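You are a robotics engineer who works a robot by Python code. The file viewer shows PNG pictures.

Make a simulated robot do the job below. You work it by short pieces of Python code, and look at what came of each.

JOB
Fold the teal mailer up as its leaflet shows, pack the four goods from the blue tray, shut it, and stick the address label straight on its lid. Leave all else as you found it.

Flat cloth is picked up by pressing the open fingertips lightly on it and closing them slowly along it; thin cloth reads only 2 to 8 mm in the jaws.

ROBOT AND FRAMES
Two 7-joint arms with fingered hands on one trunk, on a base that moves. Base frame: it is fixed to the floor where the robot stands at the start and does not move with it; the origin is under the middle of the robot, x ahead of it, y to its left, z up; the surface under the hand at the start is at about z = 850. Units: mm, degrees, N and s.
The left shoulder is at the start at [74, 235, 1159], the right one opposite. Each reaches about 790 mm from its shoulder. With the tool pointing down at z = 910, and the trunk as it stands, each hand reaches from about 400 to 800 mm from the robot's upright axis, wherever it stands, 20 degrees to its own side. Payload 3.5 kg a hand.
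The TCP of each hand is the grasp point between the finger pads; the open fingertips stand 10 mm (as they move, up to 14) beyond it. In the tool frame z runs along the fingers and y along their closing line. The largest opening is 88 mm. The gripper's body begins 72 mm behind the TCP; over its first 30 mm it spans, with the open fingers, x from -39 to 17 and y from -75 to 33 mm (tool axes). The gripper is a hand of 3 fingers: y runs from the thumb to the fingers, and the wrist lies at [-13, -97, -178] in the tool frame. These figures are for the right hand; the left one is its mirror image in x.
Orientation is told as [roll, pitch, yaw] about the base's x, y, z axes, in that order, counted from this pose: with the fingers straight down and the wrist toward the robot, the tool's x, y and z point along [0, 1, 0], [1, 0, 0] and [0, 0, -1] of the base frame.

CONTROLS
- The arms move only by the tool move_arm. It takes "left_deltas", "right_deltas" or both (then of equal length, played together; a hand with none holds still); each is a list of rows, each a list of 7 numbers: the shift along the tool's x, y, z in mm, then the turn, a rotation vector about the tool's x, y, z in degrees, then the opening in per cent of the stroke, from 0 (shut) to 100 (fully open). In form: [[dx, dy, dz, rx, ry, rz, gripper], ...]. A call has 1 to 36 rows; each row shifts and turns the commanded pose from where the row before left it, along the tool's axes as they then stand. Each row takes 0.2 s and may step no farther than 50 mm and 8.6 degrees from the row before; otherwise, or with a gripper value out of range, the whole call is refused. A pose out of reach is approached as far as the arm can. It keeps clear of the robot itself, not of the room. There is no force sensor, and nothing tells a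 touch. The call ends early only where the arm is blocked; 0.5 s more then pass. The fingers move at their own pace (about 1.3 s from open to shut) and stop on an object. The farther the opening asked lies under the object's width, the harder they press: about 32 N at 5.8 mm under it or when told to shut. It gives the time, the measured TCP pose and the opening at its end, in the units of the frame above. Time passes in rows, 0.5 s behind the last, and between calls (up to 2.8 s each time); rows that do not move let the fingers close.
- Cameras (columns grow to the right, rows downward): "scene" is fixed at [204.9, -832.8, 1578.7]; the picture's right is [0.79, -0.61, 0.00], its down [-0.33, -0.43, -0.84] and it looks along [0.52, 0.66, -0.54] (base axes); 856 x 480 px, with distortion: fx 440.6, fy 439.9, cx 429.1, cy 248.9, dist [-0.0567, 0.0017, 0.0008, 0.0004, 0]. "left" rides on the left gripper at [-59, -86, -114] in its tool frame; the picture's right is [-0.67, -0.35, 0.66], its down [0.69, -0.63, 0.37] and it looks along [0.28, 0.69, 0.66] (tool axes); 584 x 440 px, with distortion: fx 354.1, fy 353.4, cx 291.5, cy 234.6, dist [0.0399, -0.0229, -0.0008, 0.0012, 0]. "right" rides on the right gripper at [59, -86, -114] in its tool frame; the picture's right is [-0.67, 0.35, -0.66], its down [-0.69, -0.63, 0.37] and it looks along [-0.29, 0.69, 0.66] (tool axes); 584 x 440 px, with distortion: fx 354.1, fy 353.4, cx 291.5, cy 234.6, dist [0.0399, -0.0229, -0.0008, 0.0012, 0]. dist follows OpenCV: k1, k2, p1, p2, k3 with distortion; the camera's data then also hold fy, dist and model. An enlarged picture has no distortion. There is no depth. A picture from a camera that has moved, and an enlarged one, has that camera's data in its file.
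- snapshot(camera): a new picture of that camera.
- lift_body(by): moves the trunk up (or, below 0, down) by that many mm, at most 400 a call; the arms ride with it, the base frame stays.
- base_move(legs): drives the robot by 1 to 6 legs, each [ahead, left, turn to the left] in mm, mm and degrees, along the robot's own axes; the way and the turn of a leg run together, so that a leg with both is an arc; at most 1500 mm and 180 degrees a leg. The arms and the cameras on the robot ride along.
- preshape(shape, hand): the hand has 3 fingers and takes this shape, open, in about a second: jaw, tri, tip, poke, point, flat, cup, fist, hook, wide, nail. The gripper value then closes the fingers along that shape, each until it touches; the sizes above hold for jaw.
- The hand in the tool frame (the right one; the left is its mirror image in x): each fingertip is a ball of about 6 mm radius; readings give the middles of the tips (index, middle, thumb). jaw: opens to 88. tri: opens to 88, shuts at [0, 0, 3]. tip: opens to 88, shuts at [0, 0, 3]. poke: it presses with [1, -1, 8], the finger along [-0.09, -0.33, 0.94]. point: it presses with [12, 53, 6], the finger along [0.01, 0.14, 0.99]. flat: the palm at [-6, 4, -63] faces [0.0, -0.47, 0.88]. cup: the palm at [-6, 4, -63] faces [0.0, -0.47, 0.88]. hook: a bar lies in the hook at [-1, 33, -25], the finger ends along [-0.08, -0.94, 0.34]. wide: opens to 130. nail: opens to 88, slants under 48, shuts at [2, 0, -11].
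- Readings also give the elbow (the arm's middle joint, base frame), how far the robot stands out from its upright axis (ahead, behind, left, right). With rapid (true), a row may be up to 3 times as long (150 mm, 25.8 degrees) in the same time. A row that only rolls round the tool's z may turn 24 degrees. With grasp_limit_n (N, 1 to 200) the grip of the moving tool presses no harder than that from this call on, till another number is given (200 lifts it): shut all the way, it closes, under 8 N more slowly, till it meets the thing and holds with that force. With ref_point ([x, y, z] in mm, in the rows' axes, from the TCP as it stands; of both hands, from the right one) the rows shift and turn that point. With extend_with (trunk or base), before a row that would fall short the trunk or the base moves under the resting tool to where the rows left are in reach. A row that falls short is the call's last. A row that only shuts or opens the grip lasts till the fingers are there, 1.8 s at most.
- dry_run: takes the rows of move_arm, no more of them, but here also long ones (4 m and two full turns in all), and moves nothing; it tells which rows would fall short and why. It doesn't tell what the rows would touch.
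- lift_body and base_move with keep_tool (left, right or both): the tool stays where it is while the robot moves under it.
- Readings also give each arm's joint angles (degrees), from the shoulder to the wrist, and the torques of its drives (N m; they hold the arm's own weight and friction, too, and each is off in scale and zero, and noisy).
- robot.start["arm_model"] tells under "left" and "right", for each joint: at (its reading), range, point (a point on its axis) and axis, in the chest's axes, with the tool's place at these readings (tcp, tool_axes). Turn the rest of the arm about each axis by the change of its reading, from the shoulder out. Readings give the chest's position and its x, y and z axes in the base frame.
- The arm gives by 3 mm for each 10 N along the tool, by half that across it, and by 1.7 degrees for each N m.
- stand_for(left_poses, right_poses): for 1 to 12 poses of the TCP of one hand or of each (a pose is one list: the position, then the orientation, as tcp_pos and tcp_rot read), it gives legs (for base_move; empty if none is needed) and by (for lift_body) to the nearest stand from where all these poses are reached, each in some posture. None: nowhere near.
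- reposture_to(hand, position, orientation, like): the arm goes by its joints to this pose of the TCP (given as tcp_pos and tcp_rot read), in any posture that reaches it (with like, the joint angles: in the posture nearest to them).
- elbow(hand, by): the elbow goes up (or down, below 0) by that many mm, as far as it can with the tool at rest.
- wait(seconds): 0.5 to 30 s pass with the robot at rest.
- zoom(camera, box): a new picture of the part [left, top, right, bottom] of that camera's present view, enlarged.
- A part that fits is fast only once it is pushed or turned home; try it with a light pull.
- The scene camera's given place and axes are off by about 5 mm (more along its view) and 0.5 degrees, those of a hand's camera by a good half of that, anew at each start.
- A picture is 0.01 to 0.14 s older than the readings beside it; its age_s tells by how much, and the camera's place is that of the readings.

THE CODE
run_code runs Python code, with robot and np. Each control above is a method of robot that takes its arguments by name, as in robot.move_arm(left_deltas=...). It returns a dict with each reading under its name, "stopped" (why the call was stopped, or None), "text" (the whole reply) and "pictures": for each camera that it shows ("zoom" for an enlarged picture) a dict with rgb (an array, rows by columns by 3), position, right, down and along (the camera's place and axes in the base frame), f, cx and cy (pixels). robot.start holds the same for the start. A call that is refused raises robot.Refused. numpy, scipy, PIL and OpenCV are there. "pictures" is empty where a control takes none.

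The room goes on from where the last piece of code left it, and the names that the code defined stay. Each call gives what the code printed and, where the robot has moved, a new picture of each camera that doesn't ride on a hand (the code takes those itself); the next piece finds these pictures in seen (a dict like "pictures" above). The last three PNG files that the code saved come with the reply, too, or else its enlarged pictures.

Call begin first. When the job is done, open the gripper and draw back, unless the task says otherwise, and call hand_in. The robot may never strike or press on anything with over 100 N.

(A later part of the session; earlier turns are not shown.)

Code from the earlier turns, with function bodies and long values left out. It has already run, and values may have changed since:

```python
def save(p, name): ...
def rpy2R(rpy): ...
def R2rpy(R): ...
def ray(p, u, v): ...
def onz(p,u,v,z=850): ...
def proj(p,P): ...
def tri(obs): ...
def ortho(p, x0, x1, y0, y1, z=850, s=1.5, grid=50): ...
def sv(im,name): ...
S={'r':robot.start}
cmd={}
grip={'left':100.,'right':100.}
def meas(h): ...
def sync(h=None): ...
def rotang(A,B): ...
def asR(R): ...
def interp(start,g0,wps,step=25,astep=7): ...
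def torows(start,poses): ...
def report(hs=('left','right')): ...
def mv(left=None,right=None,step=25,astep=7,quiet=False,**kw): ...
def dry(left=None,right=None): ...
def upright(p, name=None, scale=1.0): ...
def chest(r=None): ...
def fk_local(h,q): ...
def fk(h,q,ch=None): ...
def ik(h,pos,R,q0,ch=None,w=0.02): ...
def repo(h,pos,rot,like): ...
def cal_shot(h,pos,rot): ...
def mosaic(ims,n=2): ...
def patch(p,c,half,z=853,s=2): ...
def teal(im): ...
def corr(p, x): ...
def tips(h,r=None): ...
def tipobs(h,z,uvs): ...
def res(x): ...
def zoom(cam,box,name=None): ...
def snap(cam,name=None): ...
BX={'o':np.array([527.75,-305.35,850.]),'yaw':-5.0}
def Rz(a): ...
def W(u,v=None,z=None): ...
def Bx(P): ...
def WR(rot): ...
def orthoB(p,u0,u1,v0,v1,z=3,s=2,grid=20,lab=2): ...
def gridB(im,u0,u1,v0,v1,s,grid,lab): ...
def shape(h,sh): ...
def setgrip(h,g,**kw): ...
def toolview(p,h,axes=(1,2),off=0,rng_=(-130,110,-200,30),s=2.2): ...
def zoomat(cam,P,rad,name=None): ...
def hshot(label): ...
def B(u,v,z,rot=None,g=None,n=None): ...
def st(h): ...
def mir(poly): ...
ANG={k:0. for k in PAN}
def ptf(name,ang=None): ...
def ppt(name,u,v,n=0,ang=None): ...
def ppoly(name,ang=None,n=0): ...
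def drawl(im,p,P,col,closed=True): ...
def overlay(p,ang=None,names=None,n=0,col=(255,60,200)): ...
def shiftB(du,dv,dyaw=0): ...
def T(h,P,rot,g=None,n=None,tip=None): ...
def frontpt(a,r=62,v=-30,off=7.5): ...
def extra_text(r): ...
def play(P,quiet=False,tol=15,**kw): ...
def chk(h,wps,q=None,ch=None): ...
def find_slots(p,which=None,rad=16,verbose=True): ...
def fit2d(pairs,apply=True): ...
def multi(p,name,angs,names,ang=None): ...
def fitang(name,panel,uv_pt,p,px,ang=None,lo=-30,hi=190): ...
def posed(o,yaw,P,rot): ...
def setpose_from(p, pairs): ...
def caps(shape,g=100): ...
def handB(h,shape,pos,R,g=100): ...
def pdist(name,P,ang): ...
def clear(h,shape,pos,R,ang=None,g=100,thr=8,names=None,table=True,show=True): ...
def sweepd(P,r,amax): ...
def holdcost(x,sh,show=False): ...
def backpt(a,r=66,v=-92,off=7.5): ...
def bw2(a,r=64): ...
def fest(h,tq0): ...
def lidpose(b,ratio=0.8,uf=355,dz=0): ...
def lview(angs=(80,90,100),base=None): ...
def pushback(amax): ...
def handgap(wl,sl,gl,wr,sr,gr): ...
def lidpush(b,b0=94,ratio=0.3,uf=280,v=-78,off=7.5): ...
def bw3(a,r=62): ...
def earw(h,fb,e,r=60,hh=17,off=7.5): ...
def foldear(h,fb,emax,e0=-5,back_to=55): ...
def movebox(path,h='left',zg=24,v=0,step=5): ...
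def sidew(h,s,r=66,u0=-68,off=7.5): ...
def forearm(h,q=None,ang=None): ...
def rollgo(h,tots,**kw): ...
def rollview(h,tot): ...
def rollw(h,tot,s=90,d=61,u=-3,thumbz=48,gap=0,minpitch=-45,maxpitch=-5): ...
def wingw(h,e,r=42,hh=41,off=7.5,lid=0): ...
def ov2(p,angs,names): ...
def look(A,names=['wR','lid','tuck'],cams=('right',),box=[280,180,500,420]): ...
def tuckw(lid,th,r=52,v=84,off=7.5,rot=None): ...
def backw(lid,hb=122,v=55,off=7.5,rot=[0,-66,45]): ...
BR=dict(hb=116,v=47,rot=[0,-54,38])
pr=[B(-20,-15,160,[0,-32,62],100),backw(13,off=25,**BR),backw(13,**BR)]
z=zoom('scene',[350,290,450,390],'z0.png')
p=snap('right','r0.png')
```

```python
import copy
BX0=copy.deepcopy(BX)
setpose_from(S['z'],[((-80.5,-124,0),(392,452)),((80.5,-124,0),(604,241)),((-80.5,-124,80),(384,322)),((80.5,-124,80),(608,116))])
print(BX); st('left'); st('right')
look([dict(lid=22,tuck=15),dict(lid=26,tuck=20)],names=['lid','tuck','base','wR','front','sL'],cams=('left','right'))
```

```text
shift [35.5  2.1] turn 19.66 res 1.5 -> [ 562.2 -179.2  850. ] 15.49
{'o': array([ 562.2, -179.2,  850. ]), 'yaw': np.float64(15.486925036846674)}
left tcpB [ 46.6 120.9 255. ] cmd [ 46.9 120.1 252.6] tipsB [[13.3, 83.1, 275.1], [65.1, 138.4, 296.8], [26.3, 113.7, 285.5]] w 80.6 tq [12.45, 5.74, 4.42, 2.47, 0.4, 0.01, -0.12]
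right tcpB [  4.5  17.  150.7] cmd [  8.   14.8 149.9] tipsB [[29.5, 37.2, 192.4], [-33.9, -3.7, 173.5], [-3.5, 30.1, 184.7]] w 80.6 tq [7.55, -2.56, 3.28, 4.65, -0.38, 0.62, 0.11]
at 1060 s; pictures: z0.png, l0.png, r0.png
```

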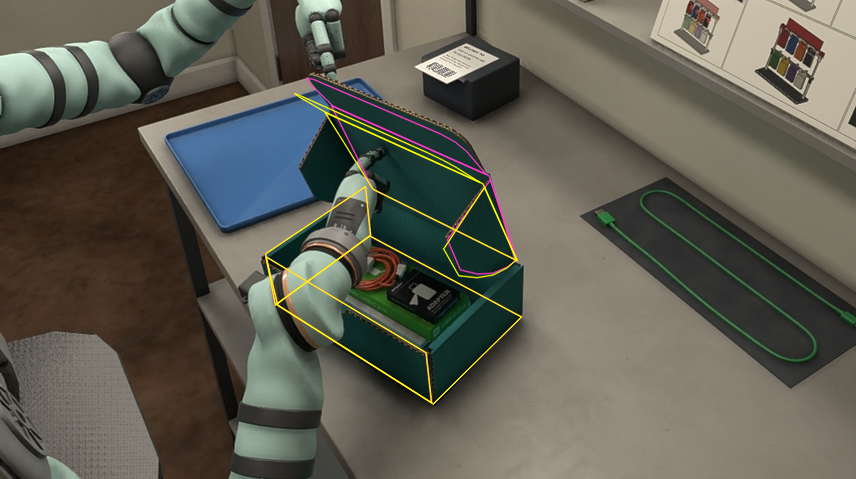

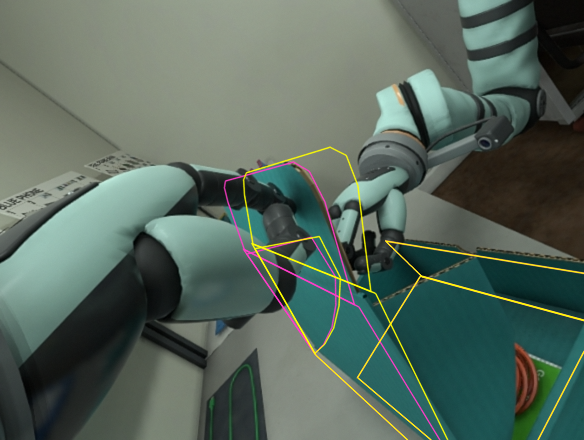

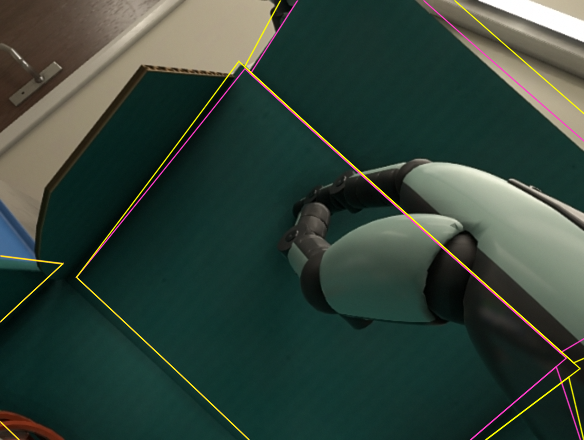

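```python
pl=Bx(cmd['left'][0]); pr_=Bx(cmd['right'][0])
mv(left=[(W(pl+[35,0,25]),None,None)],step=6)
mv(left=[(W(pl+[55,30,70]),None,None)],step=12)
mv(right=[(W(pr_+[-30,-15,5]),None,None)],step=10)
z=zoom('scene',[350,290,450,390],'z1.png'); S['z1']=z
look([dict(lid=8,tuck=0)],names=['lid','tuck','base','wR','front','sL'],cams=('left',))
```

```text
left pos [ 608.1  -41.8 1128.6] rot [  -0.1  -22.2 -102.2] w 80.6 err [-0.9 -0.2  1. ] 0.1 deg J [  71.   44.  -13.   80.  153. -119.   -5.]
left pos [ 618.3   -8.8 1174.3] rot [   0.   -22.2 -102.2] w 80.6 err [-2.  -1.5  1.7] 0.0 deg J [  78.   48.  -15.   71.  162. -125.   -4.]
right pos [ 539.1 -183.  1004.4] rot [  0.  -54.4  34.2] w 0.0 err [-2.   2.3 -0.5] 0.5 deg J [ 20.  15. -26. 135.  24. -51.  24.]
at 1066 s; pictures: scene, z1.png, z0.png, l0.png
```

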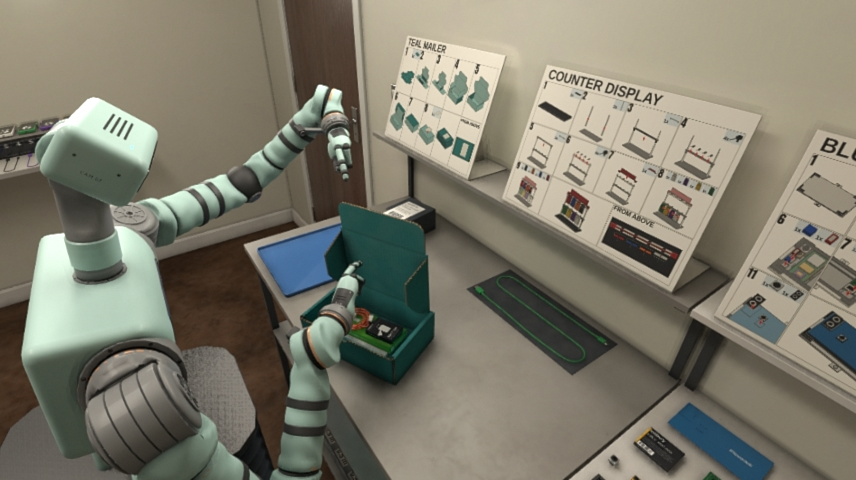

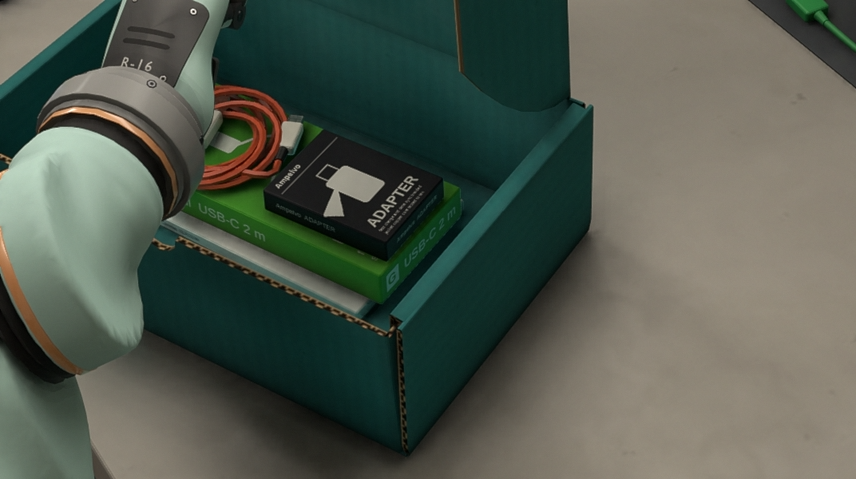

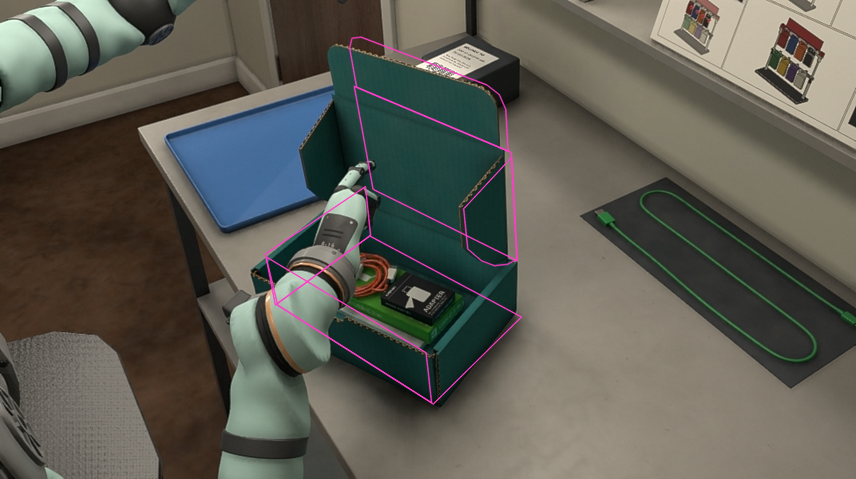

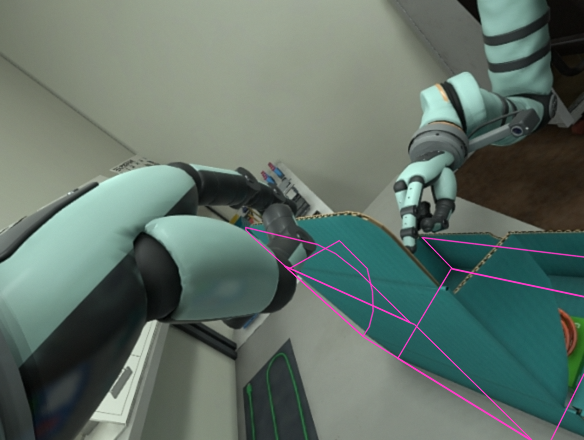

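```python
setpose_from(S['z1'],[((-80.5,-124,0),(406,454)),((80.5,-124,0),(590,229)),((-80.5,-124,80),(399,327)),((80.5,-124,80),(593,106))])
look([dict(lid=5,tuck=0),dict(lid=8,tuck=5)],names=['lid','tuck','base','wR','wL','front','sL'],cams=('left','right'))
```

```text
shift [-10.4   1.3] turn 5.80 res 1.2 -> [ 551.8 -180.8  850. ] 21.29
at 1066 s; pictures: z0.png, l0.png, r0.png
```

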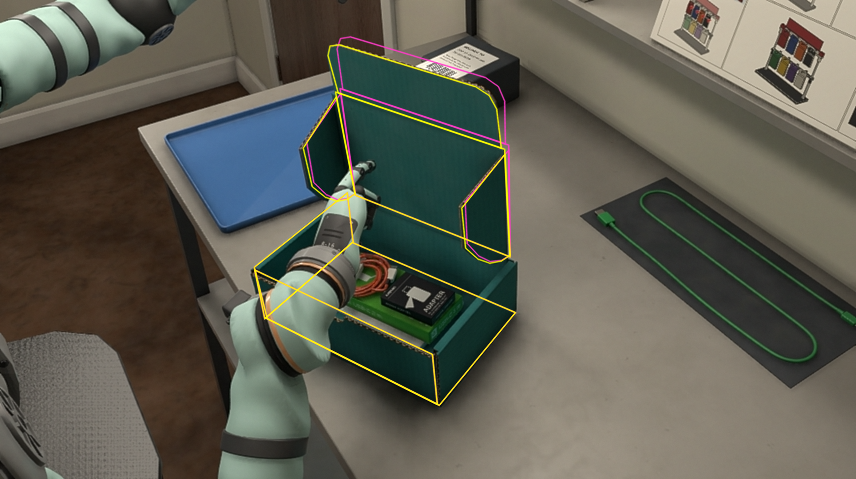

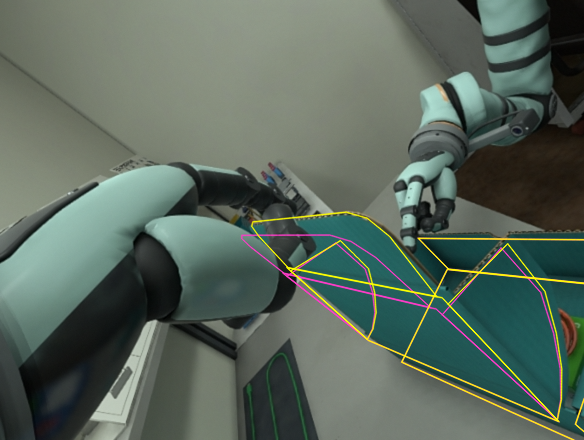

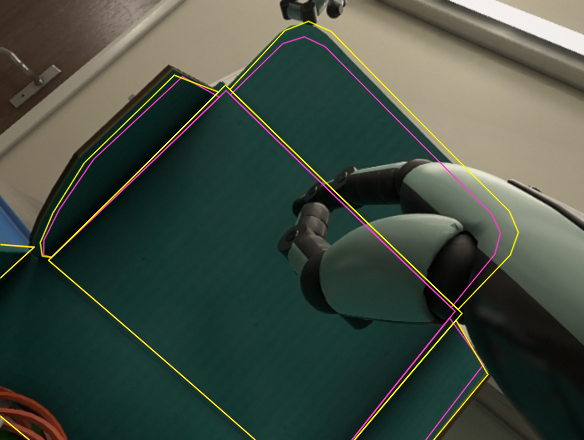

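```python
ANG.update(lid=8,tuck=4,wL=92.5,wR=98)
def pinchw(lid,th,dl=0,r=56,v=-40,g=None,up=0,push=0):
    a=dict(ANG,lid=lid,tuck=th); al=lid-3+th
    P=ppt('tuck',313.5+r+up-push,v,0,a)
    return T('right',P,[0,-(al+dl),0],g,tip=[0,0,3]),a
st('right'); st('left')
seq=[(8,4,5),(12,8,10),(8,25,10),(4,45,0),(2,70,-10),(2,93,-22)]
ws=[pinchw(*s) for s in seq]
hold=B(-51,30,4.5,[2,0,-86],100)
chk('right',[w for w,a in ws],q=np.array([60,40,-30,115,90,-100,30.]))
chk('left',[hold],q=np.array([47,34,-42,115,94,-90,7.]))
for w,a in ws:
    clear('right','jaw',w[0],w[1],ang=a,g=5,thr=10); clear('left','jaw',hold[0],hold[1],ang=a,thr=25,names=['wL','lid','tuck','front'],table=False); print('   gap',handgap(hold,'jaw',100,w,'jaw',5))
```

```text
right tcpB [-12.6   2.5 154.4] cmd [-11.6  -0.3 154.9] tipsB [[14.2, 20.6, 197.1], [-52.9, -14.3, 177.1], [-19.3, 16.2, 188.5]] w 0.0 tq [6.52, -1.04, 2.29, 4.97, 0.08, 0.54, 0.14]
left tcpB [124.3 136.  324.3] cmd [126.8 136.7 322.6] tipsB [[87.0, 102.0, 344.0], [144.3, 151.2, 366.3], [103.2, 130.9, 354.7]] w 80.6 tq [14.58, 5.34, 4.74, 1.59, 0.28, 0.45, -0.02]
   right [ 60. -40. 294.] err 0.1 J [  84.   35.  -33.  105.   87. -113.   81.] elbow [ 431. -479. 1122.] wrist [ 499. -258. 1293.] d 402
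   right [ 41. -40. 290.] err 0.0 J [  75.   37.  -31.  120.   72. -107.   81.] elbow [ 415. -502. 1082.] wrist [ 454. -276. 1255.] d 345
   right [ 40. -40. 286.] err 0.0 J [ 67.  38. -32. 127.  51. -96.  78.] elbow [ 397. -516. 1045.] wrist [ 432. -284. 1210.] d 313
   right [ 38. -40. 277.] err 0.0 J [ 62.  38. -34. 130.  40. -88.  77.] elbow [ 383. -523. 1023.] wrist [ 424. -287. 1181.] d 301
   right [ 31. -40. 257.] err 0.1 J [ 52.  39. -38. 133.  12. -72.  79.] elbow [ 347. -537.  981.] wrist [ 411. -292. 1116.] d 288
   right [ 27. -40. 235.] err 0.1 J [ 43.  38. -42. 130. -17. -58.  86.] elbow [ 312. -540.  945.] wrist [ 410. -293. 1055.] d 300
   left [-51.  30.   4.] err 0.1 J [ 44.  27. -42. 118.  70. -96.  38.] elbow [369. 169. 923.] wrist [ 458.  -81. 1033.] d 351
    idx2-tuck -3 | idx3-tuck -3 | mid3-tuck -1 | th3-tuck 1 | mid2-tuck 6 | th2-tuck 6
    th0-front 8 | th1-front 8 | palmI-front 12 | th2-front 12 | wrist-wL 13 | th3-front 15 | idx2-front 18 | idx3-front 18
   gap (162, 'wrist', 'cam')
    idx2-tuck -4 | idx3-tuck -4 | mid3-tuck -1 | th3-tuck 1 | mid2-tuck 4 | th2-tuck 8 | idx1-tuck 10
    wrist-wL 5 | th0-front 8 | th1-front 8 | palmI-front 12 | th2-front 12 | flange-wL 14 | th3-front 15 | idx2-front 18
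   gap (138, 'wrist', 'cam')
    idx2-tuck -4 | idx3-tuck -4 | mid3-tuck -1 | th3-tuck 1 | mid2-tuck 4 | th2-tuck 8 | idx1-tuck 10
    th0-front 8 | th1-front 8 | palmI-front 12 | th2-front 12 | wrist-wL 13 | th3-front 15 | idx2-front 18 | idx3-front 18
   gap (112, 'wrist', 'cam')
    idx2-tuck -2 | idx3-tuck -2 | mid3-tuck -1 | th3-tuck 1 | th2-tuck 5 | mid2-tuck 6
    th0-front 8 | th1-front 8 | palmI-front 12 | th2-front 12 | th3-front 15 | idx2-front 18 | idx3-front 18 | idx1-front 18
   gap (96, 'wrist', 'cam')
    idx3-tuck -1 | mid3-tuck -1 | th3-tuck 1 | idx2-tuck 1 | th2-tuck 2 | mid2-tuck 8
    th0-front 8 | th1-front 8 | palmI-front 12 | th2-front 12 | th3-front 15 | idx2-front 18 | idx3-front 18 | idx1-front 18
   gap (68, 'wrist', 'cam')
    th2-tuck -2 | th3-tuck -2 | idx3-tuck -2 | mid3-tuck -2 | idx2-tuck 4 | mid2-tuck 9
    th0-front 8 | th1-front 8 | palmI-front 12 | th2-front 12 | th3-front 15 | idx2-front 18 | idx3-front 18 | idx1-front 18
   gap (52, 'flange', 'cam')
at 1066 s; pictures: none, as the robot has not moved
```

```python
pr=[B(-30,-30,200,[0,-45,15],100),B(-30,-50,290,[0,-32,5],100),B(-10,-50,365,[0,-20,0],100)]
for w in interp(cmd['right'],100,pr,25,7): 
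    if clear('right','point',w[0],w[1],thr=15,show=False): clear('right','point',w[0],w[1],thr=15)
r=dry(right=pr)
pl=[B(90,220,320,[0,-20,-105],100),B(-20,220,260,[0,-10,-92],100)]
r2=dry(left=pl)
if 'every row' in r['text'] and 'every row' in r2['text']:
    mv(left=pl,right=pr)
    shape('left','jaw'); shape('right','jaw')
```

```text
every row is in reach
right fingertips at the last pose, as now bent (base frame): [[600.0, -201.0, 1234.0], [541.0, -246.0, 1258.0], [569.0, -210.0, 1245.0]]
every row is in reach
left fingertips at the last pose, as now bent (base frame): [[458.0, -37.0, 1121.0], [455.0, 32.0, 1158.0], [445.0, -9.0, 1138.0]]
left pos [ 452.6   17.1 1110.9] rot [ -0.1 -10.3 -70.7] w 80.6 err [-0.7  0.1  0.9] 0.3 deg J [ 45.  72.   5. 133. 137. -96.  30.]
right pos [ 558.7 -231.1 1216.4] rot [  0.1 -20.3  21.3] w 0.0 err [-1.9 -0.1  1.4] 0.3 deg J [  86.   38.  -20.  119.  103. -134.   96.]
at 1071 s; pictures: scene
```

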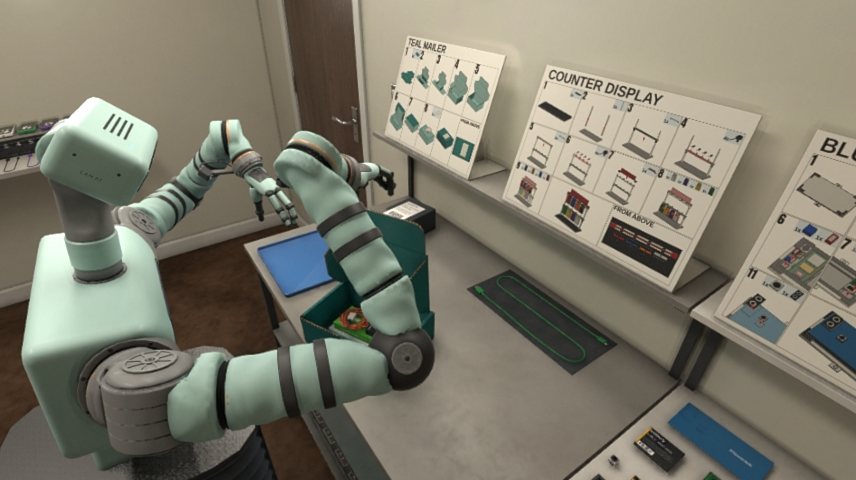

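```python
HL=[2,0,-86]
pl=[B(-60,150,190,[2,-5,-86],100),B(-55,30,135,HL,100)]
for w in interp(cmd['left'],100,pl,20,7): 
    if clear('left','jaw',w[0],w[1],thr=15,show=False): clear('left','jaw',w[0],w[1],thr=15)
mv(left=pl)
st('left')
p=snap('left'); S['left']=p
im=overlay(p,names=['base','iR','front','wR']); drawl(im,p,W([[-28,-68,14],[-28,97,14]]),(255,255,255)); sv(im,'l0.png')
p=snap('right'); S['right']=p; sv(overlay(p),'r0.png')
```

```text
left pos [ 488.4 -173.9  987. ] rot [  2.1  -0.2 -64.7] w 83.1 err [-1.3 -1.1  2. ] 0.2 deg J [  70.   39.  -45.  125.   94. -100.   59.]
left tcpB [-56.6  29.4 137. ] cmd [-55.  30. 135.] tipsB [[-58.6, -20.5, 135.4], [-44.4, -20.4, 134.3], [-59.9, 78.7, 135.6]] w 83.1 tq [11.11, 3.41, 6.3, 0.6, -0.24, 0.2, -0.01]
at 1077 s; pictures: scene, l0.png, r0.png
```

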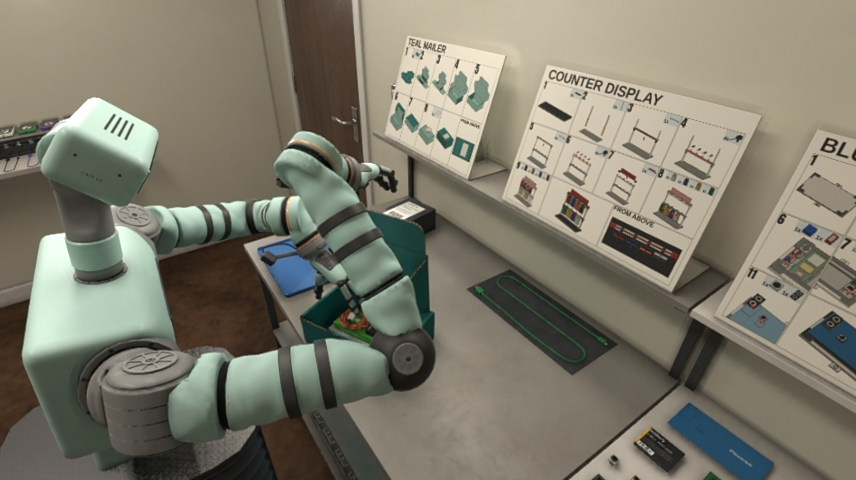

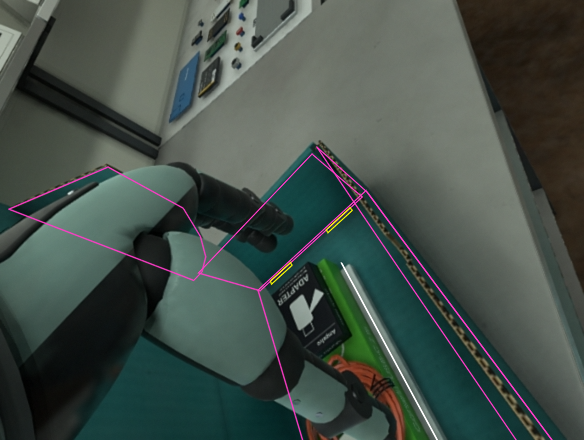

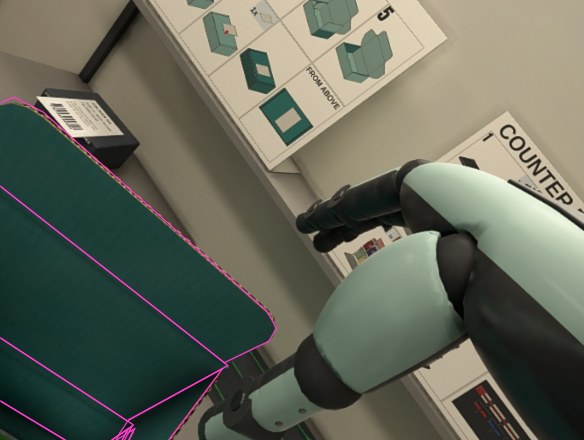

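```python
S['leaf']=zoom('right',[195,10,345,160],'z1.png')
mv(left=[B(-52.5,30,30,HL,100)],step=20)
st('left'); tq0L=np.array(S['r']['left_joint torques'])
mv(left=[B(-52.5,30,3.5,HL,100)],step=6)
st('left'); print(fest('left',tq0L).round(1))
w_up,_=pinchw(8,4,5,up=45,g=45); w_in,_=pinchw(8,4,5,g=45)
r=dry(right=[w_up,w_in]+[pinchw(*s)[0] for s in seq[1:]])
```

```text
left pos [ 492.  -171.1  881.1] rot [  2.1  -0.2 -64.7] w 83.1 err [0.  0.8 1.1] 0.2 deg J [ 53.  35. -49. 122.  75. -92.  46.]
left tcpB [-52.2  30.7  31.1] cmd [-52.5  30.   30. ] tipsB [[-54.3, -19.2, 29.5], [-40.1, -19.1, 28.4], [-55.5, 80.0, 29.7]] w 83.1 tq [11.04, 2.04, 5.76, 2.57, -0.2, 0.18, 0.06]
left pos [ 491.3 -171.7  859.4] rot [  2.1  -0.9 -64.7] w 82.3 err [-0.7  0.2  5.9] 0.9 deg J [ 50.  34. -50. 121.  70. -88.  43.]
left tcpB [-53.1  30.4   9.4] cmd [-52.5  30.    3.5] tipsB [[-55.1, -19.5, 8.4], [-40.4, -19.6, 8.2], [-56.4, 79.7, 7.4]] w 82.3 tq [5.67, 3.89, 1.96, 0.01, 0.15, -0.65, -0.09]
[ 1.4 -2.4 12.5]
every row is in reach
right fingertips at the last pose, as now bent (base frame): [[605.0, -196.0, 1131.0], [611.0, -209.0, 1132.0], [575.0, -213.0, 1038.0]]
at 1083 s; pictures: scene, z1.png
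```

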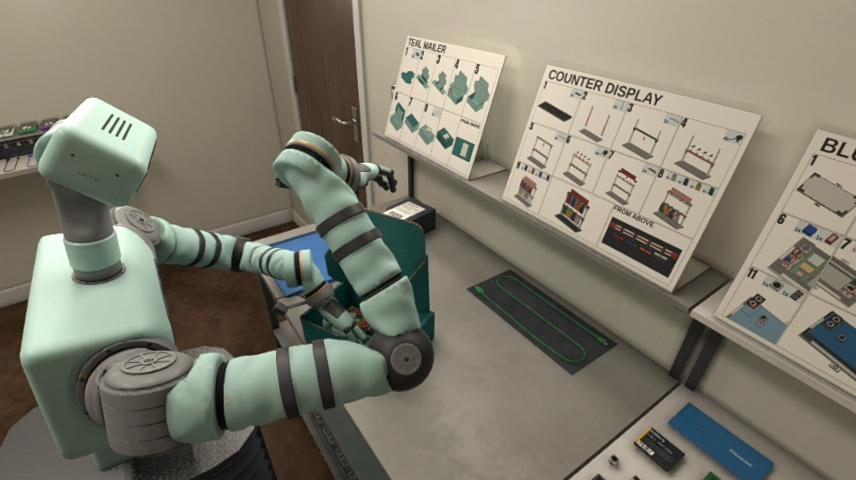

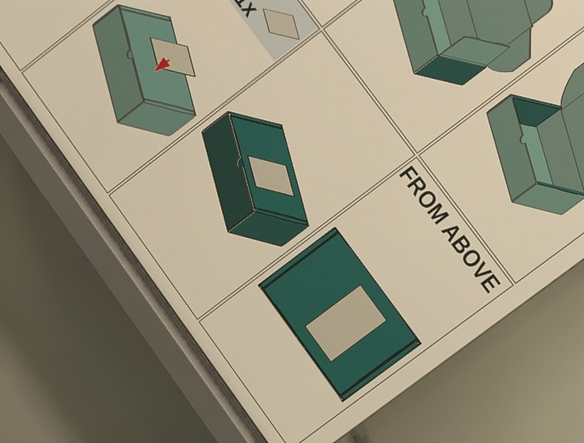

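```python
import cv2
Hh=cv2.getPerspectiveTransform(np.float32([(336,227),(421,343),(343,401),(258,285)]),np.float32([(80.5,124),(80.5,-124),(-80.5,-124),(-80.5,124)]))
print(cv2.perspectiveTransform(np.float32([[(361,285),(386,320),(331,361),(305,326)]]),Hh).round(1))
mv(right=[w_up],step=15); mv(right=[w_in],step=10)
st('right')
p=snap('right'); sv(overlay(p,names=['tuck','lid']),'r1.png')
setgrip('right',0,grasp_limit_n=200)
st('right'); tq0R=np.array(S['r']['right_joint torques'])
p=snap('right'); sv(overlay(p,names=['tuck','lid']),'r0.png')
```

```text
[[[ 57.1  18. ]
  [ 56.3 -56.2]
  [-57.4 -56.3]
  [-57.8  18.9]]]
right pos [ 612.5 -200.5 1190.8] rot [ -0.1 -14.2  21.5] w 38.8 err [-3.2 -1.7  2.8] 0.3 deg J [  86.   27.  -21.  103.   93. -132.   85.]
right pos [ 619.8 -196.2 1145.3] rot [ -0.1 -14.2  21.5] w 38.9 err [-2.4  0.   1.8] 0.3 deg J [  79.   25.  -23.  106.   85. -127.   80.]
right tcpB [ 57.8 -39.1 295.3] cmd [ 60.  -40.  293.5] tipsB [[82.4, -33.7, 298.6], [84.1, -48.0, 298.5], [32.7, -39.7, 286.9]] w 38.9 tq [13.6, 2.23, 4.56, 2.24, -0.16, 0.09, 0.15]
right tcpB [ 58.1 -38.9 294.9] cmd [ 60.  -40.  293.5] tipsB [[60.9, -33.1, 292.1], [61.1, -50.3, 293.8], [52.0, -39.0, 290.9]] w 0.0 tq [13.73, 1.66, 5.51, 2.12, -0.43, 0.13, 0.02]
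at 1091 s; pictures: scene, r1.png, r0.png
```

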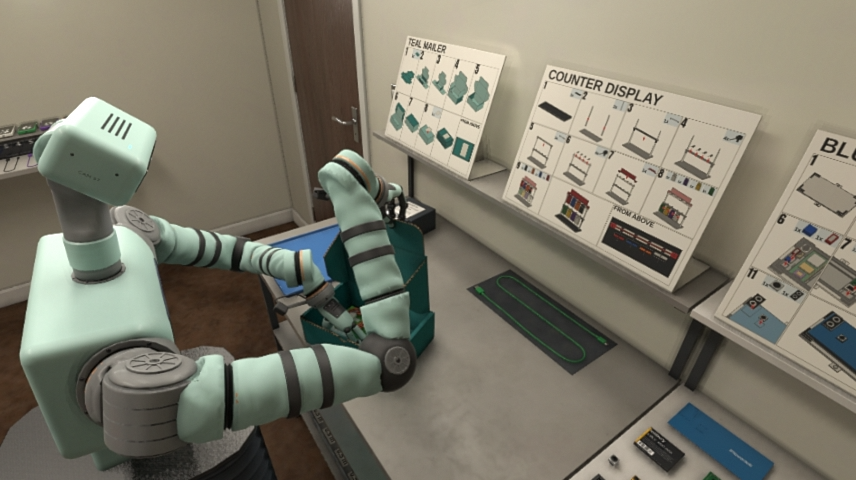

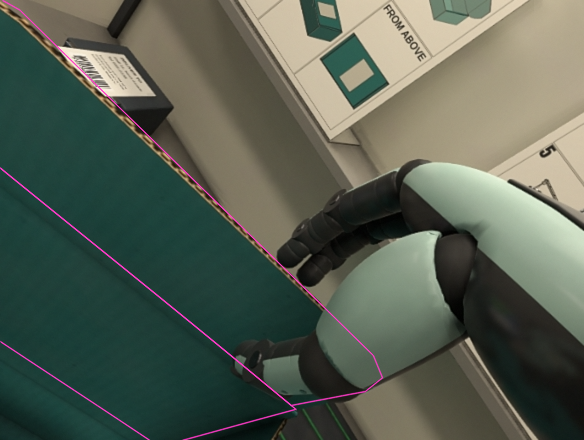

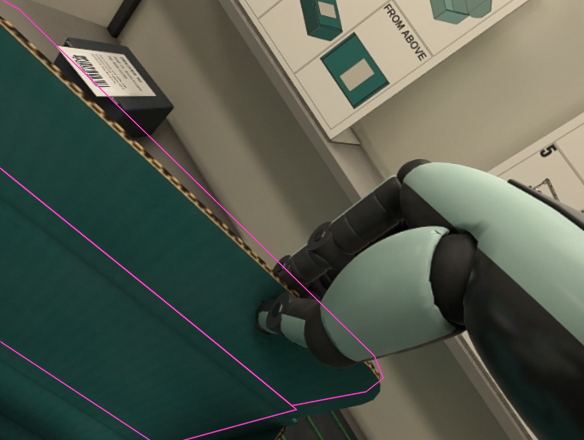

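```python
mv(right=[pinchw(*s,push=pp)[0] for s,pp in [((11,9,8),1),((10,18,8),2),((8,28,7),3),((6,40,3),3)]],step=5,astep=3)
st('right'); print(fest('right',tq0R).round(1))
look([dict(lid=6,tuck=40)],names=['lid','tuck','base','wR'],cams=('right',))
```

```text
right pos [ 596.1 -205.8 1131.3] rot [  0.2 -46.5  21. ] w 0.0 err [-4.4 -1.1  4.8] 0.5 deg J [ 56.  26. -24. 131.  40. -94.  66.]
right tcpB [ 32.2 -39.4 281.3] cmd [ 36.6 -40.  276.5] tipsB [[37.4, -34.5, 280.4], [37.0, -50.0, 282.1], [28.9, -39.2, 276.1]] w 0.0 tq [5.15, 1.46, 0.47, -0.45, 1.01, -0.55, -0.07]
[ 3.5  0.8 17.8]
at 1097 s; pictures: scene, z0.png, r0.png
```

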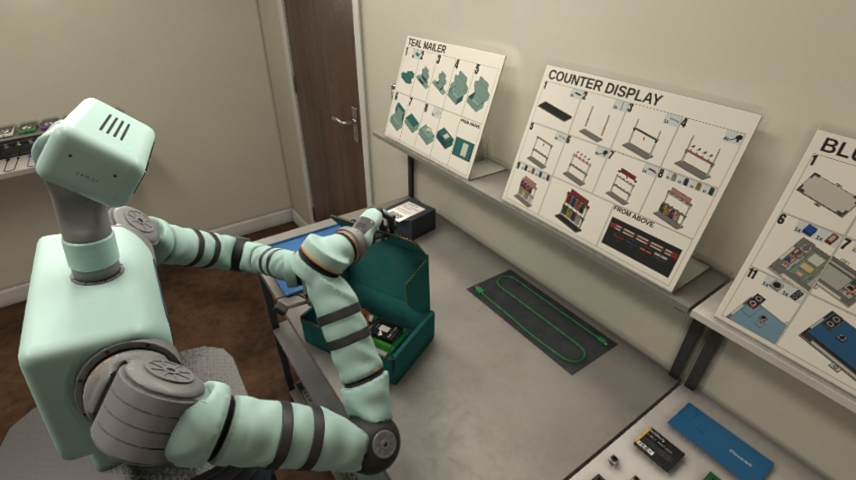

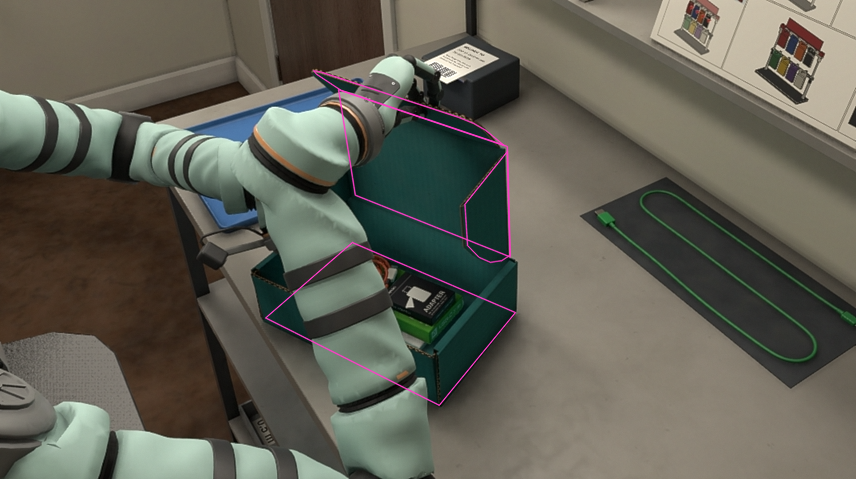

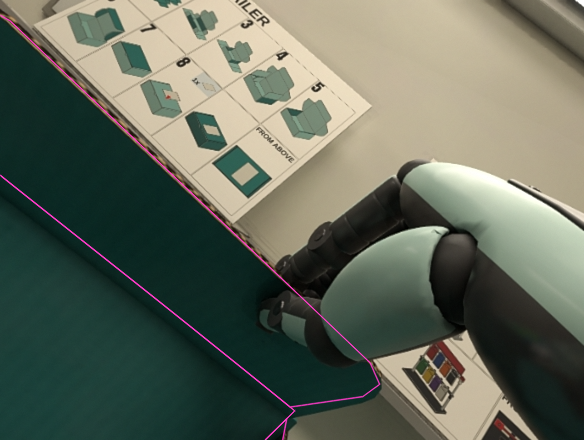

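```python
sq=[((5,52,0),2),((3,65,-4),1),((2,78,-9),0),((1,91,-14),0)]
ws=[pinchw(*s,push=pp)[0] for s,pp in sq]
hl=(cmd['left'][0],cmd['left'][1])
print([handgap(hl,'jaw',100,w,'jaw',5) for w in ws])
r=dry(right=ws)
if 'every row' in r['text']:
    mv(right=ws,step=6,astep=3)
    st('right'); print(fest('right',tq0R).round(1))
    look([dict(lid=1,tuck=90)],names=['lid','tuck','base','wR'],cams=('right',))
```

```text
[(81, 'wrist', 'cam'), (67, 'wrist', 'cam'), (56, 'wrist', 'cam'), (43, 'flange', 'cam')]
every row is in reach
right fingertips at the last pose, as now bent (base frame): [[595.0, -200.0, 1090.0], [600.0, -215.0, 1090.0], [593.0, -206.0, 1082.0]]
right pos [ 590.8 -206.8 1091. ] rot [ -0.6 -75.9  22.3] w 0.0 err [-3.2  0.5  3.4] 1.0 deg J [ 32.  24. -31. 128. -24. -40.  66.]
right tcpB [ 26.9 -38.4 241. ] cmd [ 29.7 -40.  237.6] tipsB [[30.3, -33.4, 241.2], [29.3, -48.4, 242.2], [27.6, -37.3, 234.0]] w 0.0 tq [5.56, 0.49, 2.78, 1.73, 0.47, -0.47, 0.04]
[16.3  6.  13.5]
at 1102 s; pictures: scene, z0.png, r0.png
```

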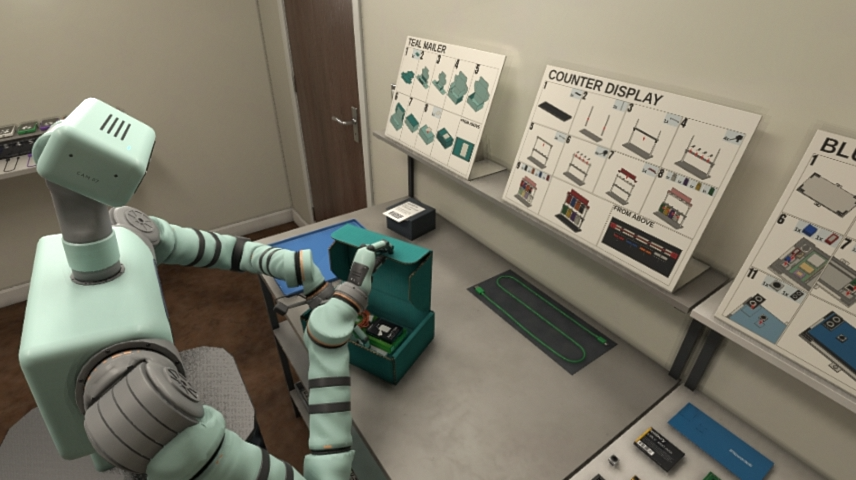

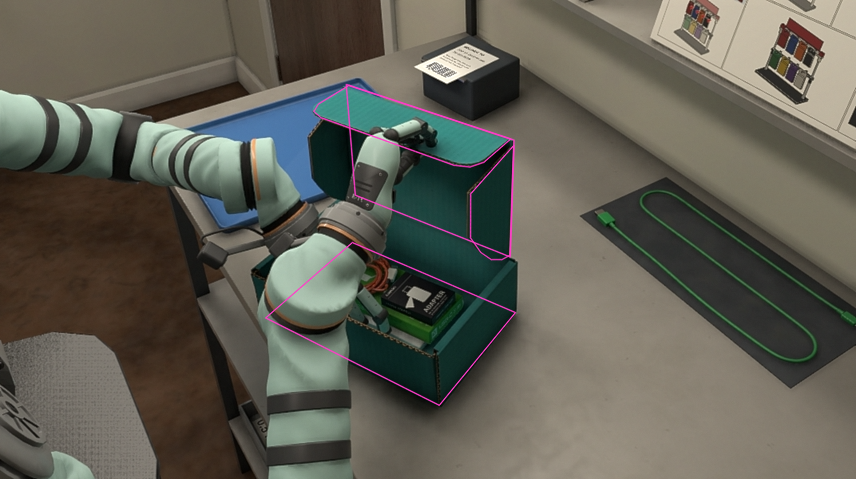

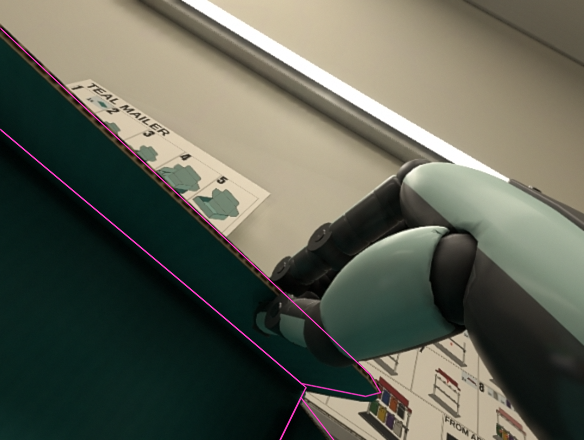

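```python
mv(right=[pinchw(3,78,-7)[0],pinchw(5,66,-2)[0]],step=6,astep=3)
setgrip('right',45)
mv(right=[pinchw(6,62,-2,up=45,g=45)[0]],step=10)
st('right')
look([dict(lid=5,tuck=58),dict(lid=5,tuck=66)],names=['lid','tuck','base','wR','wL'],cams=('right',))
```

```text
right pos [ 586.4 -208.9 1109. ] rot [  0.1 -66.1  21.4] w 0.0 err [-1.3  0.8  1. ] 0.2 deg J [ 40.  27. -30. 134.   1. -61.  62.]
right pos [ 547.  -224.2 1130.5] rot [  0.  -63.1  21.5] w 39.7 err [-1.4  0.8  0.8] 0.2 deg J [ 41.  29. -27. 144.  14. -75.  63.]
right tcpB [-20.2 -38.7 280.5] cmd [-19.3 -40.  279.7] tipsB [[-5.4, -34.1, 301.8], [-5.7, -48.1, 302.2], [-30.4, -38.8, 255.7]] w 39.7 tq [8.58, 0.16, 4.03, 2.94, -0.23, 0.31, 0.14]
at 1109 s; pictures: scene, z0.png, r0.png
```

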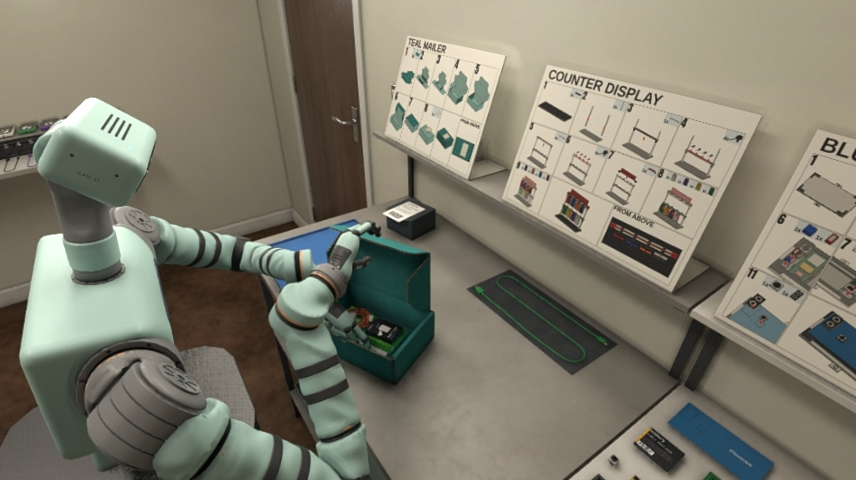

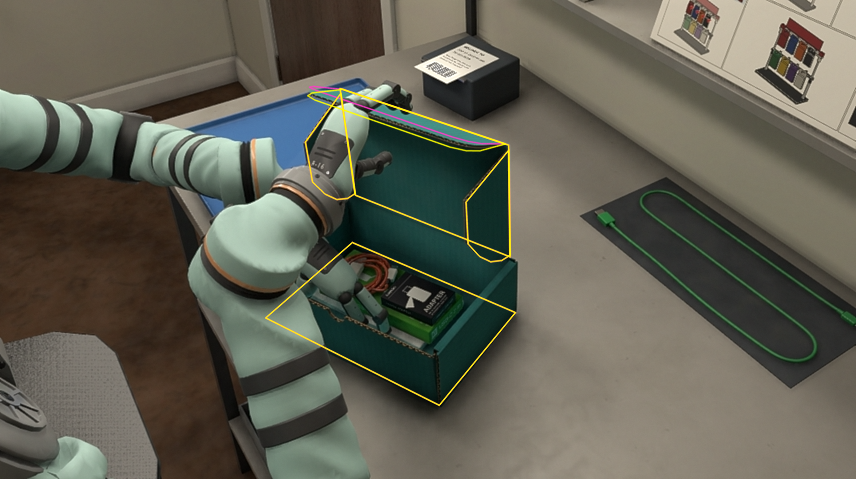

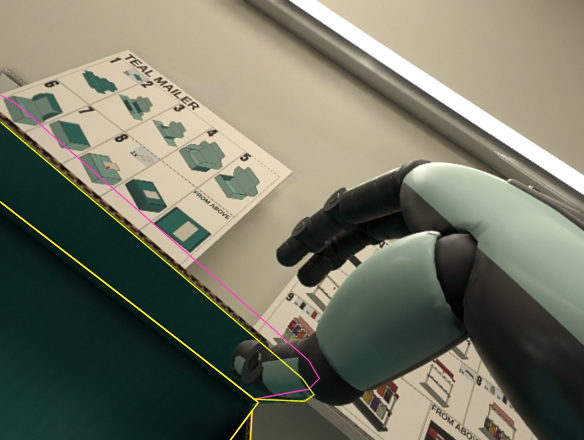

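```python
ANG.update(lid=5,tuck=64)
mv(right=[B(-15,-90,320,[0,-45,5],100),B(0,-150,330,[0,-25,15],100)])
def pathclear(h,sh,wps,thr=12,ang=None,step=15,names=None):
    worst={}
    for w in interp(cmd[h],grip[h],wps,step,5):
        for d,k,n in clear(h,sh,w[0],w[1],ang=ang,g=w[2],thr=thr,show=False,names=names):
            worst[(k,n)]=min(worst.get((k,n),99),d)
    print(h,sorted([(d,)+k for k,d in worst.items()])[:8])
def holdL(dz=0,u=10,v=121,pitch=-17):
    return T('left',[u,v,88.5+dz],[0,pitch,-90],100,tip=[2,49.5,3])
pl=[B(-52.5,30,30,HL,100),B(-55,38,100,[4,0,-86],100),B(-75,60,125,[4,0,-86],100),B(-60,180,140,[0,-12,-88],100),holdL(30)]
pathclear('left','jaw',pl[1:],names=['tuck','wL','lid','front','iL','tL'])
w=holdL(); clear('left','jaw',w[0],w[1],thr=12)
for l in (30,60,80,93): clear('left','jaw',w[0],w[1],thr=12,ang=dict(ANG,lid=l,tuck=88),names=['lid','wL','tuck'],table=False)
chk('left',pl+[w]); r=dry(left=pl+[holdL(-8)])
```

```text
right pos [ 605.3 -320.8 1181.3] rot [ -0.2 -25.1  36.4] w 82.2 err [-1.  -0.3  1.3] 0.2 deg J [ 68.  54. -12. 112.  99. -93.  46.]
left [(3.3, 'wL', 'mid2'), (3.3, 'wL', 'mid3'), (6.6, 'front', 'th0'), (6.6, 'front', 'th1'), (8.6, 'table', 'mid3'), (9.1, 'table', 'idx3'), (10.3, 'table', 'th3'), (10.7, 'wL', 'mid1')]
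    mid3-tL 0 | mid3-sL 0 | idx3-sL 1 | idx3-tL 1 | mid3-iL 1 | idx3-iL 2 | mid2-wL 10 | mid3-eBL 10
    mid2-wL 3 | mid3-wL 3 | idx3-wL 8 | mid1-wL 10 | idx2-wL 12
    mid2-wL 1 | mid3-wL 1 | idx3-wL 4 | mid2-lid 5 | mid1-lid 9 | mid1-wL 9 | mid3-lid 9 | idx2-wL 10
    mid3-lid 1 | mid3-wL 1 | idx3-wL 3 | mid2-lid 4 | mid2-wL 4 | idx3-lid 6 | idx2-lid 10 | idx2-wL 10
    mid3-lid 5 | mid3-wL 5 | idx3-lid 6 | idx3-wL 6
   left [-52.  30.  30.] err 0.0 J [ 53.  35. -49. 121.  75. -91.  45.] elbow [404. 187. 971.] wrist [ 456.  -82. 1058.] d 341
   left [-55.  38. 100.] err 0.0 J [ 64.  39. -47. 126.  86. -98.  55.] elbow [ 434.  190. 1023.] wrist [ 446.  -78. 1128.] d 318
   left [-75.  60. 125.] err 0.0 J [  67.   42.  -46.  133.   91. -100.   62.] elbow [ 439.  202. 1046.] wrist [ 419.  -64. 1153.] d 288
   left [-60. 180. 140.] err 8.5 J [  30.   42.   -2.  144.  111. -109.   38.] elbow [311. 269. 936.] wrist [ 402.   92. 1144.] d 237
   left [  8. 169. 107.] err 0.0 J [  25.   32.    3.  131.  106. -107.   16.] elbow [288. 235. 898.] wrist [ 457.  119. 1099.] d 296
   left [  8. 169.  77.] err 0.0 J [  21.   29.    2.  130.  103. -106.    9.] elbow [266. 222. 881.] wrist [ 457.  119. 1069.] d 303
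left hand would fall short: row 4 (row 4: joint 4 at its end (1 is at the shoulder); short by 47.0 mm and 5.0 degrees; another posture of the arm reaches the last pose; with extend_with the robot looks for a place from which the rows are in reach)
left fingertips at the last pose, as now bent (base frame): [[509.0, -67.0, 933.0], [523.0, -63.0, 932.0], [480.0, 20.0, 906.0]]
at 1114 s; pictures: scene
```

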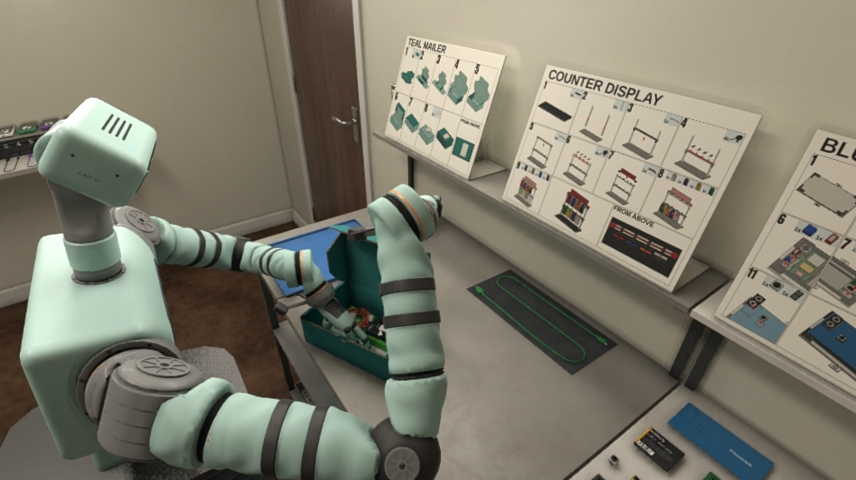

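```python
mv(left=[B(-52.5,30,30,HL,100)],step=10)
mv(left=pl[1:3]+[B(-65,100,135,[2,-3,-88],100)],step=15)
def closew(lid,th=None,s=35,r=42,v=45,pitch=0,g=100,offF=7.5,offT=7.5):
    a=dict(ANG,lid=lid,tuck=ANG['tuck'] if th is None else th)
    Pf=ppt('lid',313.5-s,v,-offF,a)
    if th is None:
        return T('right',Pf,[0,pitch,0],g,tip=[0,6.5+0.43*g,3]),a
    Pt=ppt('tuck',313.5+r,v,-offT,a); d=Pf-Pt; L=np.linalg.norm(d)
    g=(L-13)/0.86; pitch=-np.degrees(np.arctan2(d[2],d[0]))
    return T('right',(Pf+Pt)/2,[0,pitch,0],g,tip=[0,0,3]),a
cs=[closew(0,s=14,pitch=0),closew(5,s=14,pitch=0),closew(20,s=16,pitch=0),closew(35,s=20,pitch=-3),closew(50,s=28,pitch=-8),closew(62,s=35,pitch=-12),
    closew(62,64),closew(62,80),closew(62,99),closew(70,99),closew(74,99)]
for w,a in cs:
    print(a['lid'],a['tuck'],'g',round(w[2]),R2rpy(Rz(-BX['yaw'])@w[1]).round(0),end=''); clear('right','jaw',w[0],w[1],ang=a,g=w[2],thr=10)
print([handgap(holdL(),'jaw',100,w,'jaw',w[2])[0] for w,a in cs])
def P6(w): return [float(x) for x in np.r_[w[0],R2rpy(w[1])]]
r=robot.stand_for(left_poses=[P6(holdL()),P6(holdL(40))],right_poses=[P6(w) for w,a in cs]); print(r['text'])
chk('right',[w for w,a in cs])
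```

```text
left pos [ 490.8 -172.5  882.8] rot [  2.   -0.2 -64.8] w 82.7 err [-1.2 -0.6  2.8] 0.2 deg J [ 53.  34. -48. 122.  75. -92.  46.]
left pos [ 453.9 -111.4  989. ] rot [  2.   -3.1 -66.9] w 88.0 err [-1.  -0.2  4. ] 0.2 deg J [ 58.  49. -36. 139.  96. -98.  54.]
0 64 g 100 [0. 0. 0.]    idx2-lid -6 | idx3-lid -6 | idx2-tuck -6 | idx3-tuck -6 | th0-tuck -2 | th1-tuck -2 | mid3-lid 0 | mid2-lid 3
5 64 g 100 [0. 0. 0.]    idx2-lid -5 | idx3-lid -5 | idx2-tuck -5 | idx3-tuck -5 | th1-tuck -0 | th2-tuck 0 | mid3-lid 0 | th0-tuck 3
20 64 g 100 [0. 0. 0.]    th2-tuck -1 | idx2-lid -1 | idx3-lid -1 | idx2-tuck -1 | idx3-tuck -1 | mid3-lid 0 | th3-tuck 4 | mid3-tuck 7
35 64 g 100 [-0. -3. -0.]    th3-tuck -0 | idx3-lid 0 | mid3-lid 0 | th2-tuck 1 | idx2-lid 2 | idx2-tuck 3 | idx3-tuck 3
50 64 g 100 [-0. -8.  0.]    th3-tuck -3 | idx3-lid 0 | mid3-lid 0 | idx2-lid 5 | th2-tuck 8 | idx2-tuck 8
62 64 g 100 [  0. -12.  -0.]    mid3-lid 0 | idx3-lid 0 | th3-tuck 2 | idx2-lid 7
62 64 g 70 [-0. -4. -0.]    mid3-lid -0 | idx3-lid -0 | th3-tuck 1 | idx2-lid 9
62 80 g 65 [ -0. -13.   0.]    idx3-lid -0 | mid3-lid -0 | th3-tuck 1 | idx2-lid 8
62 99 g 57 [ -0. -23.   0.]    idx3-lid -1 | mid3-lid -1 | th3-tuck 1 | idx2-lid 5
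70 99 g 57 [  0. -31.  -0.]    idx3-lid -1 | mid3-lid -1 | th3-tuck 1 | idx2-lid 5
74 99 g 57 [  0. -35.  -0.]    idx3-lid -1 | mid3-lid -1 | th3-tuck 1 | th3-front 5 | idx2-lid 5
[116, 119, 110, 94, 82, 77, 77, 77, 77, 76, 75]
legs: []
by: 0.0
   right [ 49.  45. 224.] err 0.1 J [  91.   27.  -48.  100.   95. -116.   94.] elbow [ 444. -427. 1138.] wrist [ 495. -168. 1252.] d 422
   right [ 36.  45. 225.] err 0.0 J [  91.   29.  -49.  103.   97. -117.   97.] elbow [ 443. -434. 1140.] wrist [ 484. -173. 1253.] d 410
   right [ -0.  45. 219.] err 0.0 J [  91.   33.  -51.  113.  100. -119.  104.] elbow [ 439. -454. 1145.] wrist [ 450. -186. 1247.] d 374
   right [-32.  45. 200.] err 0.0 J [  87.   36.  -52.  123.   97. -119.  111.] elbow [ 433. -473. 1133.] wrist [ 411. -201. 1222.] d 330
   right [-55.  45. 169.] err 0.0 J [  82.   37.  -56.  133.   87. -120.  116.] elbow [ 425. -487. 1104.] wrist [ 377. -214. 1181.] d 289
   right [-66.  45. 141.] err 0.0 J [  76.   37.  -59.  138.   76. -121.  118.] elbow [ 416. -494. 1075.] wrist [ 356. -222. 1145.] d 266
   right [-54.  45. 149.] err 0.0 J [  80.   36.  -57.  130.   88. -119.  114.] elbow [ 424. -485. 1095.] wrist [ 389. -210. 1170.] d 300
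   right [-51.  45. 144.] err 0.0 J [  76.   36.  -59.  135.   74. -118.  115.] elbow [ 417. -491. 1073.] wrist [ 368. -218. 1146.] d 279
   right [-46.  45. 139.] err 0.0 J [  72.   37.  -63.  139.   56. -115.  114.] elbow [ 406. -500. 1052.] wrist [ 348. -225. 1114.] d 261
   right [-53.  45. 121.] err 0.0 J [  68.   38.  -71.  141.   37. -112.  116.] elbow [ 393. -510. 1031.] wrist [ 327. -234. 1072.] d 249
   right [-56.  45. 111.] err 0.0 J [  66.   39.  -76.  142.   27. -110.  117.] elbow [ 387. -515. 1022.] wrist [ 319. -237. 1050.] d 248
at 1119 s; pictures: scene
```

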